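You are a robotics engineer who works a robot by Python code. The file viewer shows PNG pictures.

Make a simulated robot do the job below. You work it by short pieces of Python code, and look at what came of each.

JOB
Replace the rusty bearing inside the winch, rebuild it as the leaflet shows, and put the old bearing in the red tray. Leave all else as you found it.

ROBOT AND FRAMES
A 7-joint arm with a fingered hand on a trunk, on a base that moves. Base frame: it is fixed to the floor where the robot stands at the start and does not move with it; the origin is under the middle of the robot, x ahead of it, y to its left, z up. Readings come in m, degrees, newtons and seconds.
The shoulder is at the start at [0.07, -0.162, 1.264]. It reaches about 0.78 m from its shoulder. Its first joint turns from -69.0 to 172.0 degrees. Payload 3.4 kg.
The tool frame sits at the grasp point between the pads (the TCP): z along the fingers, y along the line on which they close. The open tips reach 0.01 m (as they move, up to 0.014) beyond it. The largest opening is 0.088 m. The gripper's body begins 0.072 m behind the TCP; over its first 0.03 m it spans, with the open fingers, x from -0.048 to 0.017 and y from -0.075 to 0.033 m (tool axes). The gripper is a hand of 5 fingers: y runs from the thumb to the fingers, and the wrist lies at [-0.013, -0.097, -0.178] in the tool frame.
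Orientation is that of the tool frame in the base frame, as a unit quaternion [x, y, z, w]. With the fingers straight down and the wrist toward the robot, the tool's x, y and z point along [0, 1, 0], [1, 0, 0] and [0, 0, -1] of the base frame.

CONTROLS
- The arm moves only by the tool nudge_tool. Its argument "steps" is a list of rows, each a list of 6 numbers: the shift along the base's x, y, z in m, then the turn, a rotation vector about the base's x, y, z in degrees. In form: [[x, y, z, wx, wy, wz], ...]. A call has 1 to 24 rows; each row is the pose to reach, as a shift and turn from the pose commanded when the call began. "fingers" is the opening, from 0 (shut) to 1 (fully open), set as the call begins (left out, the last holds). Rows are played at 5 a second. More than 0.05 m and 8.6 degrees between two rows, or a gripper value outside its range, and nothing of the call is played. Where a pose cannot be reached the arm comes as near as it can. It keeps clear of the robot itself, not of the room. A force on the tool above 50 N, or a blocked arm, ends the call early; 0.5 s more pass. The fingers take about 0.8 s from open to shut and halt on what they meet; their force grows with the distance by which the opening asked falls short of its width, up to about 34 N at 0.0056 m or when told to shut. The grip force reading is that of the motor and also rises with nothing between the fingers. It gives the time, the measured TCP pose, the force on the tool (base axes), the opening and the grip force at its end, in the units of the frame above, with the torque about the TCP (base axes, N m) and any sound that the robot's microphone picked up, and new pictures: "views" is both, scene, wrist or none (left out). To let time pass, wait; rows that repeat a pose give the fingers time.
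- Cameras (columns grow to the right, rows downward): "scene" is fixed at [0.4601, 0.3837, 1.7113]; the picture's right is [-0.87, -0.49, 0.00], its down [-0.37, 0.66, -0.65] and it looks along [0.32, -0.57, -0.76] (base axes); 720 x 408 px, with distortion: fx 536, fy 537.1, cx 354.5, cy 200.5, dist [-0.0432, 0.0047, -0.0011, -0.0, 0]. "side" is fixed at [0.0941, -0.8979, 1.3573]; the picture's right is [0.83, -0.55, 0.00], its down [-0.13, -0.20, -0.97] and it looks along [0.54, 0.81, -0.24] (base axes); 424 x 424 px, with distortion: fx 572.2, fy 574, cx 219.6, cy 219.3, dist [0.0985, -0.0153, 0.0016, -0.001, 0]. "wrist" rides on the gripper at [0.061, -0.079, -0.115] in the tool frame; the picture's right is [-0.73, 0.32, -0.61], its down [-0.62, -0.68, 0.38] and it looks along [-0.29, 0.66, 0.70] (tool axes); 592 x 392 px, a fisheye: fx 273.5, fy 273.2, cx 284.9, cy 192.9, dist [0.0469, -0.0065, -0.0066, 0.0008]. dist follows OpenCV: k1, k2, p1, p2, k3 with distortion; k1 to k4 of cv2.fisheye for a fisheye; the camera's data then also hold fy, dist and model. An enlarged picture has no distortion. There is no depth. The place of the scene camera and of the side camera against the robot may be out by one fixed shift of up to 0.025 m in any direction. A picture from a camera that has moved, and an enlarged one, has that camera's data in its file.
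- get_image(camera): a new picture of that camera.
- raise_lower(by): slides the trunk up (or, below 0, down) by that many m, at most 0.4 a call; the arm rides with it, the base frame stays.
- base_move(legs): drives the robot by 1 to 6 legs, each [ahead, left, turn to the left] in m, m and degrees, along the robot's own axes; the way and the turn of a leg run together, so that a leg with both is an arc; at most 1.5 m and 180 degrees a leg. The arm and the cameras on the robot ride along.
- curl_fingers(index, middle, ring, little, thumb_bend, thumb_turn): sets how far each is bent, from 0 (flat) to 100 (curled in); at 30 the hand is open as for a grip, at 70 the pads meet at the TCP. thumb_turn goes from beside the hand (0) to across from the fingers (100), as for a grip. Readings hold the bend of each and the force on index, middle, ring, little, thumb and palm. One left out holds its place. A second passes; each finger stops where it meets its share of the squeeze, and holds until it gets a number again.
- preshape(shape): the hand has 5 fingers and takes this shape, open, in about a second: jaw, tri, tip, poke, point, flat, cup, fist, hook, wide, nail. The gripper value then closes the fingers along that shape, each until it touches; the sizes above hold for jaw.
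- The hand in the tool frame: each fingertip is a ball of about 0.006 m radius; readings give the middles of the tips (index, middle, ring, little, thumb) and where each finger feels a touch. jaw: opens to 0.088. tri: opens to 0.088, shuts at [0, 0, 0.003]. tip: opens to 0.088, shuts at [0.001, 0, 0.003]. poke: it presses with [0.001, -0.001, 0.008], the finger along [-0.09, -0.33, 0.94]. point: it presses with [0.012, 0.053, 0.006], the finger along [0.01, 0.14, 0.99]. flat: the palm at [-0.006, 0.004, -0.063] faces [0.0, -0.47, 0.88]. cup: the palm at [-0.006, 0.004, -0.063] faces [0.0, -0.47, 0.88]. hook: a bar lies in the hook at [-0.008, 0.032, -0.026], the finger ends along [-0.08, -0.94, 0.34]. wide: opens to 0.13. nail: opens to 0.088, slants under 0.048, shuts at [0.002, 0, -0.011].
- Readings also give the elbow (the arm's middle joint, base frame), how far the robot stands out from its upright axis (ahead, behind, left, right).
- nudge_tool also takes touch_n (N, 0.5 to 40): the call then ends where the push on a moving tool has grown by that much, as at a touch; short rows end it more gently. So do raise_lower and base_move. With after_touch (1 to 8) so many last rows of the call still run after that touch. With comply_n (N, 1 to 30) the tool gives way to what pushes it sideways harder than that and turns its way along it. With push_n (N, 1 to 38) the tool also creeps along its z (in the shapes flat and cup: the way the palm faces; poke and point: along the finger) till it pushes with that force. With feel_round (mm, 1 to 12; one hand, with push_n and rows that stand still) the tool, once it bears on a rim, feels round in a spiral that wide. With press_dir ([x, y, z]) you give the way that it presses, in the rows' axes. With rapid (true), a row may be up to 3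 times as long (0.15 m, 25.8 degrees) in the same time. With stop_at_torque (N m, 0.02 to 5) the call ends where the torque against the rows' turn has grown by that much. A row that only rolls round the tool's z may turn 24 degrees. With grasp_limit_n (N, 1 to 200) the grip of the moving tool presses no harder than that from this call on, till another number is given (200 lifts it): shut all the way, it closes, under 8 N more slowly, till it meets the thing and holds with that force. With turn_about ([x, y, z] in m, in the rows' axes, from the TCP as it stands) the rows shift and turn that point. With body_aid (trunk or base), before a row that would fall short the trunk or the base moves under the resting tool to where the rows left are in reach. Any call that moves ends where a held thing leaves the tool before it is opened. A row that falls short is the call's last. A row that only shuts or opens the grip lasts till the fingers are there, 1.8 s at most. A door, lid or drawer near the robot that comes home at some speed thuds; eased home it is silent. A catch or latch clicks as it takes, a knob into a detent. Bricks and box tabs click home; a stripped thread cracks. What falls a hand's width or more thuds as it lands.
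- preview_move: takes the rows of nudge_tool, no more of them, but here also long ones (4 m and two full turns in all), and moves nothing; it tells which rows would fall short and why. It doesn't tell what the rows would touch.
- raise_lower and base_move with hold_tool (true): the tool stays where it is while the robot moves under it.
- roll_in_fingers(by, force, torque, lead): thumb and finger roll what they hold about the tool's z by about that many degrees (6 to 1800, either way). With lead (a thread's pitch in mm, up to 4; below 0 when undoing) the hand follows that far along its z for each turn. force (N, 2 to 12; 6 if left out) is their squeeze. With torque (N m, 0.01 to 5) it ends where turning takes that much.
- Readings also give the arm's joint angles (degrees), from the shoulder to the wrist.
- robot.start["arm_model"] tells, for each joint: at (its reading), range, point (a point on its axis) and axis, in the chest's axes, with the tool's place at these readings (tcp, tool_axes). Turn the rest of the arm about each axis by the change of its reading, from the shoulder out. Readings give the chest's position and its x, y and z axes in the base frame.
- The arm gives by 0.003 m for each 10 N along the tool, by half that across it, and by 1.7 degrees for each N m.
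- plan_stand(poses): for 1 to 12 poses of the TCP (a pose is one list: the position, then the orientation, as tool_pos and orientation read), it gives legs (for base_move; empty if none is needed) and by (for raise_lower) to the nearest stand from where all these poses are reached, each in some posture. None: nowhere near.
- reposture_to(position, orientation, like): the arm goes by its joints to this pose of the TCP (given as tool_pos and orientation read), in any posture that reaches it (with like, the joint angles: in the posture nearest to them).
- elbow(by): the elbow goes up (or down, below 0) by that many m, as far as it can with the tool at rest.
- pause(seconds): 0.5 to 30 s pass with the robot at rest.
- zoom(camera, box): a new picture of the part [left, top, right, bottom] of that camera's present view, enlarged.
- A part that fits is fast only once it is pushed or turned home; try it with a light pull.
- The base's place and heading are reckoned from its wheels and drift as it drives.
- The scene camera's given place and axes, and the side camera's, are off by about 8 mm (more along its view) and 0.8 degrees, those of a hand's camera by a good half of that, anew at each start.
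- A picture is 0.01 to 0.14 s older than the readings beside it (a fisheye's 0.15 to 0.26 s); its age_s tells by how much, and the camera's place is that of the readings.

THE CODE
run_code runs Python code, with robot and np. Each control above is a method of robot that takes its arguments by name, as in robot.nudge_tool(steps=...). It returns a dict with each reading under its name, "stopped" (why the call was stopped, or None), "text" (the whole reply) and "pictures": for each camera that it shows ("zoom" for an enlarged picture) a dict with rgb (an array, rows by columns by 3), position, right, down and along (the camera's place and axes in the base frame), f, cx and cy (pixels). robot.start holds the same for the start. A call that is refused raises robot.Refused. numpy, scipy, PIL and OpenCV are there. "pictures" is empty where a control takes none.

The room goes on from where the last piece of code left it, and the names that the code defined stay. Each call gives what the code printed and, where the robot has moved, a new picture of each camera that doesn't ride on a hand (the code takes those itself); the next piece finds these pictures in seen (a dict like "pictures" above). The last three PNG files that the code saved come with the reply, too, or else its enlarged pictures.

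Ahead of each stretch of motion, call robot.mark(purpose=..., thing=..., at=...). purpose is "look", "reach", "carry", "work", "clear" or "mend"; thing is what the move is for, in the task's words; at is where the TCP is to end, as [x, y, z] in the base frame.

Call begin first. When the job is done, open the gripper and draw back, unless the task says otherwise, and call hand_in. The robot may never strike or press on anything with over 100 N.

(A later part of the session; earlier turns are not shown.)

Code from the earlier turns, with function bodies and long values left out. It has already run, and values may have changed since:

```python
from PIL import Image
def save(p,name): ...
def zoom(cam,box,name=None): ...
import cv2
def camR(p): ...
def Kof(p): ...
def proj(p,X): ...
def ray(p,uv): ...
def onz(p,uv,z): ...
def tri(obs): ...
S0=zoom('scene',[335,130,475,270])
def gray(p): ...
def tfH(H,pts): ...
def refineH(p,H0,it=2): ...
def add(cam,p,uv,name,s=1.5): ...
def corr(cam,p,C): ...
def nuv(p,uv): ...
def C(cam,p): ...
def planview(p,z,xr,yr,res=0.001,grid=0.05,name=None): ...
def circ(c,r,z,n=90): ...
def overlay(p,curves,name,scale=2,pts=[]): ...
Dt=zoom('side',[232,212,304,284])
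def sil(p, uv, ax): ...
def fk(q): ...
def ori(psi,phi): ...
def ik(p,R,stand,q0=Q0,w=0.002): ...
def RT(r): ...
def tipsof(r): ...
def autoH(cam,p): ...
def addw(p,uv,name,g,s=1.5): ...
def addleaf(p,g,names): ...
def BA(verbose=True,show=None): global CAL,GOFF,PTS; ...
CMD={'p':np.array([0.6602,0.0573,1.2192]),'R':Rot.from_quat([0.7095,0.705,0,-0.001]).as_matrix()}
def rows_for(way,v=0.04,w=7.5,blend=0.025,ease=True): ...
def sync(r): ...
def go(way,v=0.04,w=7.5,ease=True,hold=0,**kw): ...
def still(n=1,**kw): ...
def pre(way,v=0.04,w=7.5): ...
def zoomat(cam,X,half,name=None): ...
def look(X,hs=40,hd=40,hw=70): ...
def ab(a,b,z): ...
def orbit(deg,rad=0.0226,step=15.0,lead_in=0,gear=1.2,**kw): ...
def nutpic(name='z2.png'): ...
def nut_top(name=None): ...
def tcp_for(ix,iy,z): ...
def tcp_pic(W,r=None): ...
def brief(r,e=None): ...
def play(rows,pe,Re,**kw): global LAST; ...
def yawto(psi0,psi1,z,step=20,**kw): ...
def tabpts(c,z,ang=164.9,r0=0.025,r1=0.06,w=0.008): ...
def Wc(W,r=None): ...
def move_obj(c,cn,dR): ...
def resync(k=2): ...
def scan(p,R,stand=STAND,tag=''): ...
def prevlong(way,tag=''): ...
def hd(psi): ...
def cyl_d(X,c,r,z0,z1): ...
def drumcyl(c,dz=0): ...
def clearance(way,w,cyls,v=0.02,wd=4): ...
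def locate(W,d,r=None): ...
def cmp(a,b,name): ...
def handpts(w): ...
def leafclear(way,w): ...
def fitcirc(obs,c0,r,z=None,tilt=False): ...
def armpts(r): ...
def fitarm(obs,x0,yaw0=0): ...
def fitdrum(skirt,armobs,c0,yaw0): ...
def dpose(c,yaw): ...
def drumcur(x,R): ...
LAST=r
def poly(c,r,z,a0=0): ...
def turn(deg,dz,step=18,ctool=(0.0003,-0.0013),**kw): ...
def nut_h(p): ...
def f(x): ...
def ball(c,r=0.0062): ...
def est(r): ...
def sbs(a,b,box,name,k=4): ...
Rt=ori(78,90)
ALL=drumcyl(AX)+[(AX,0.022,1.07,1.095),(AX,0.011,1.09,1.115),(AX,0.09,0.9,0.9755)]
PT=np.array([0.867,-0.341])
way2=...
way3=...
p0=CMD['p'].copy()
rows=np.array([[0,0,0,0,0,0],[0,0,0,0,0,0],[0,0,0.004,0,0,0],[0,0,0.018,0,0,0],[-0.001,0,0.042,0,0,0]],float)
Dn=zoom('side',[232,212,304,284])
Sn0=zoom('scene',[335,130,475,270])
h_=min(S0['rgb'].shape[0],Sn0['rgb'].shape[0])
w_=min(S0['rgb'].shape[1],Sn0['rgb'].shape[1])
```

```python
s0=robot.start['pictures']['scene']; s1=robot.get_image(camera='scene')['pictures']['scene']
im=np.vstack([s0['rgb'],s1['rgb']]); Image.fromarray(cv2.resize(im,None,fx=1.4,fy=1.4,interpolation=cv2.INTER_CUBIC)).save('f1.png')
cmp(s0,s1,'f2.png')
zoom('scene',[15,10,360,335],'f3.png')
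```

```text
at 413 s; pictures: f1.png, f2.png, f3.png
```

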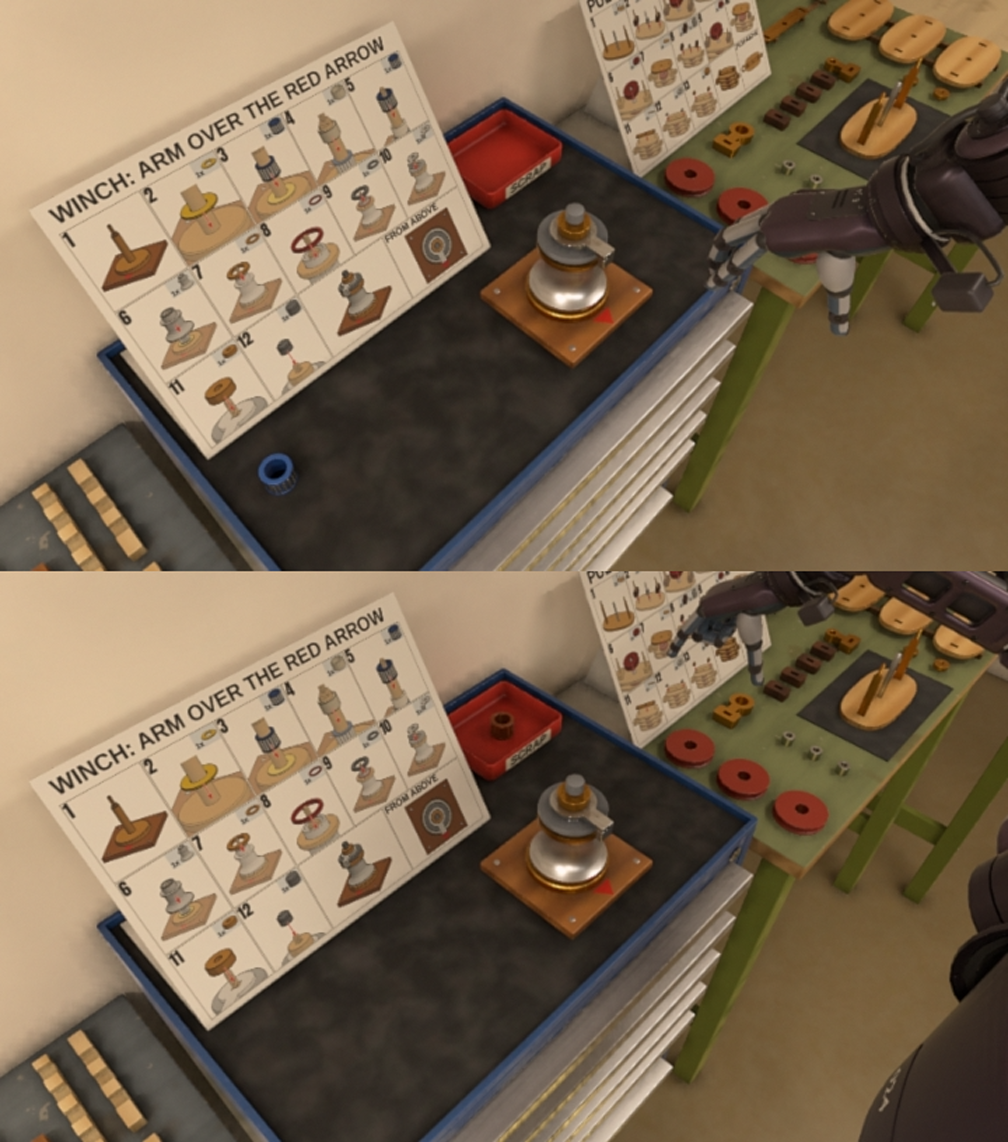

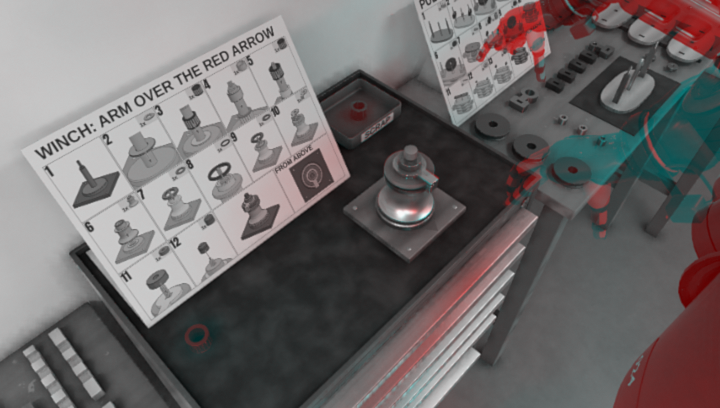

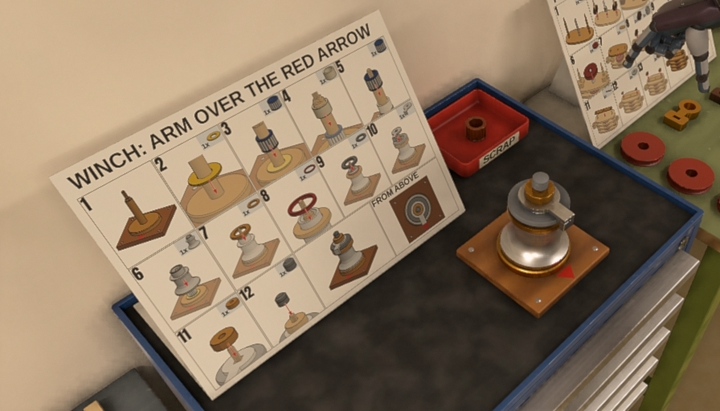

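Request:
hand_in()

```text
Handed in.
```

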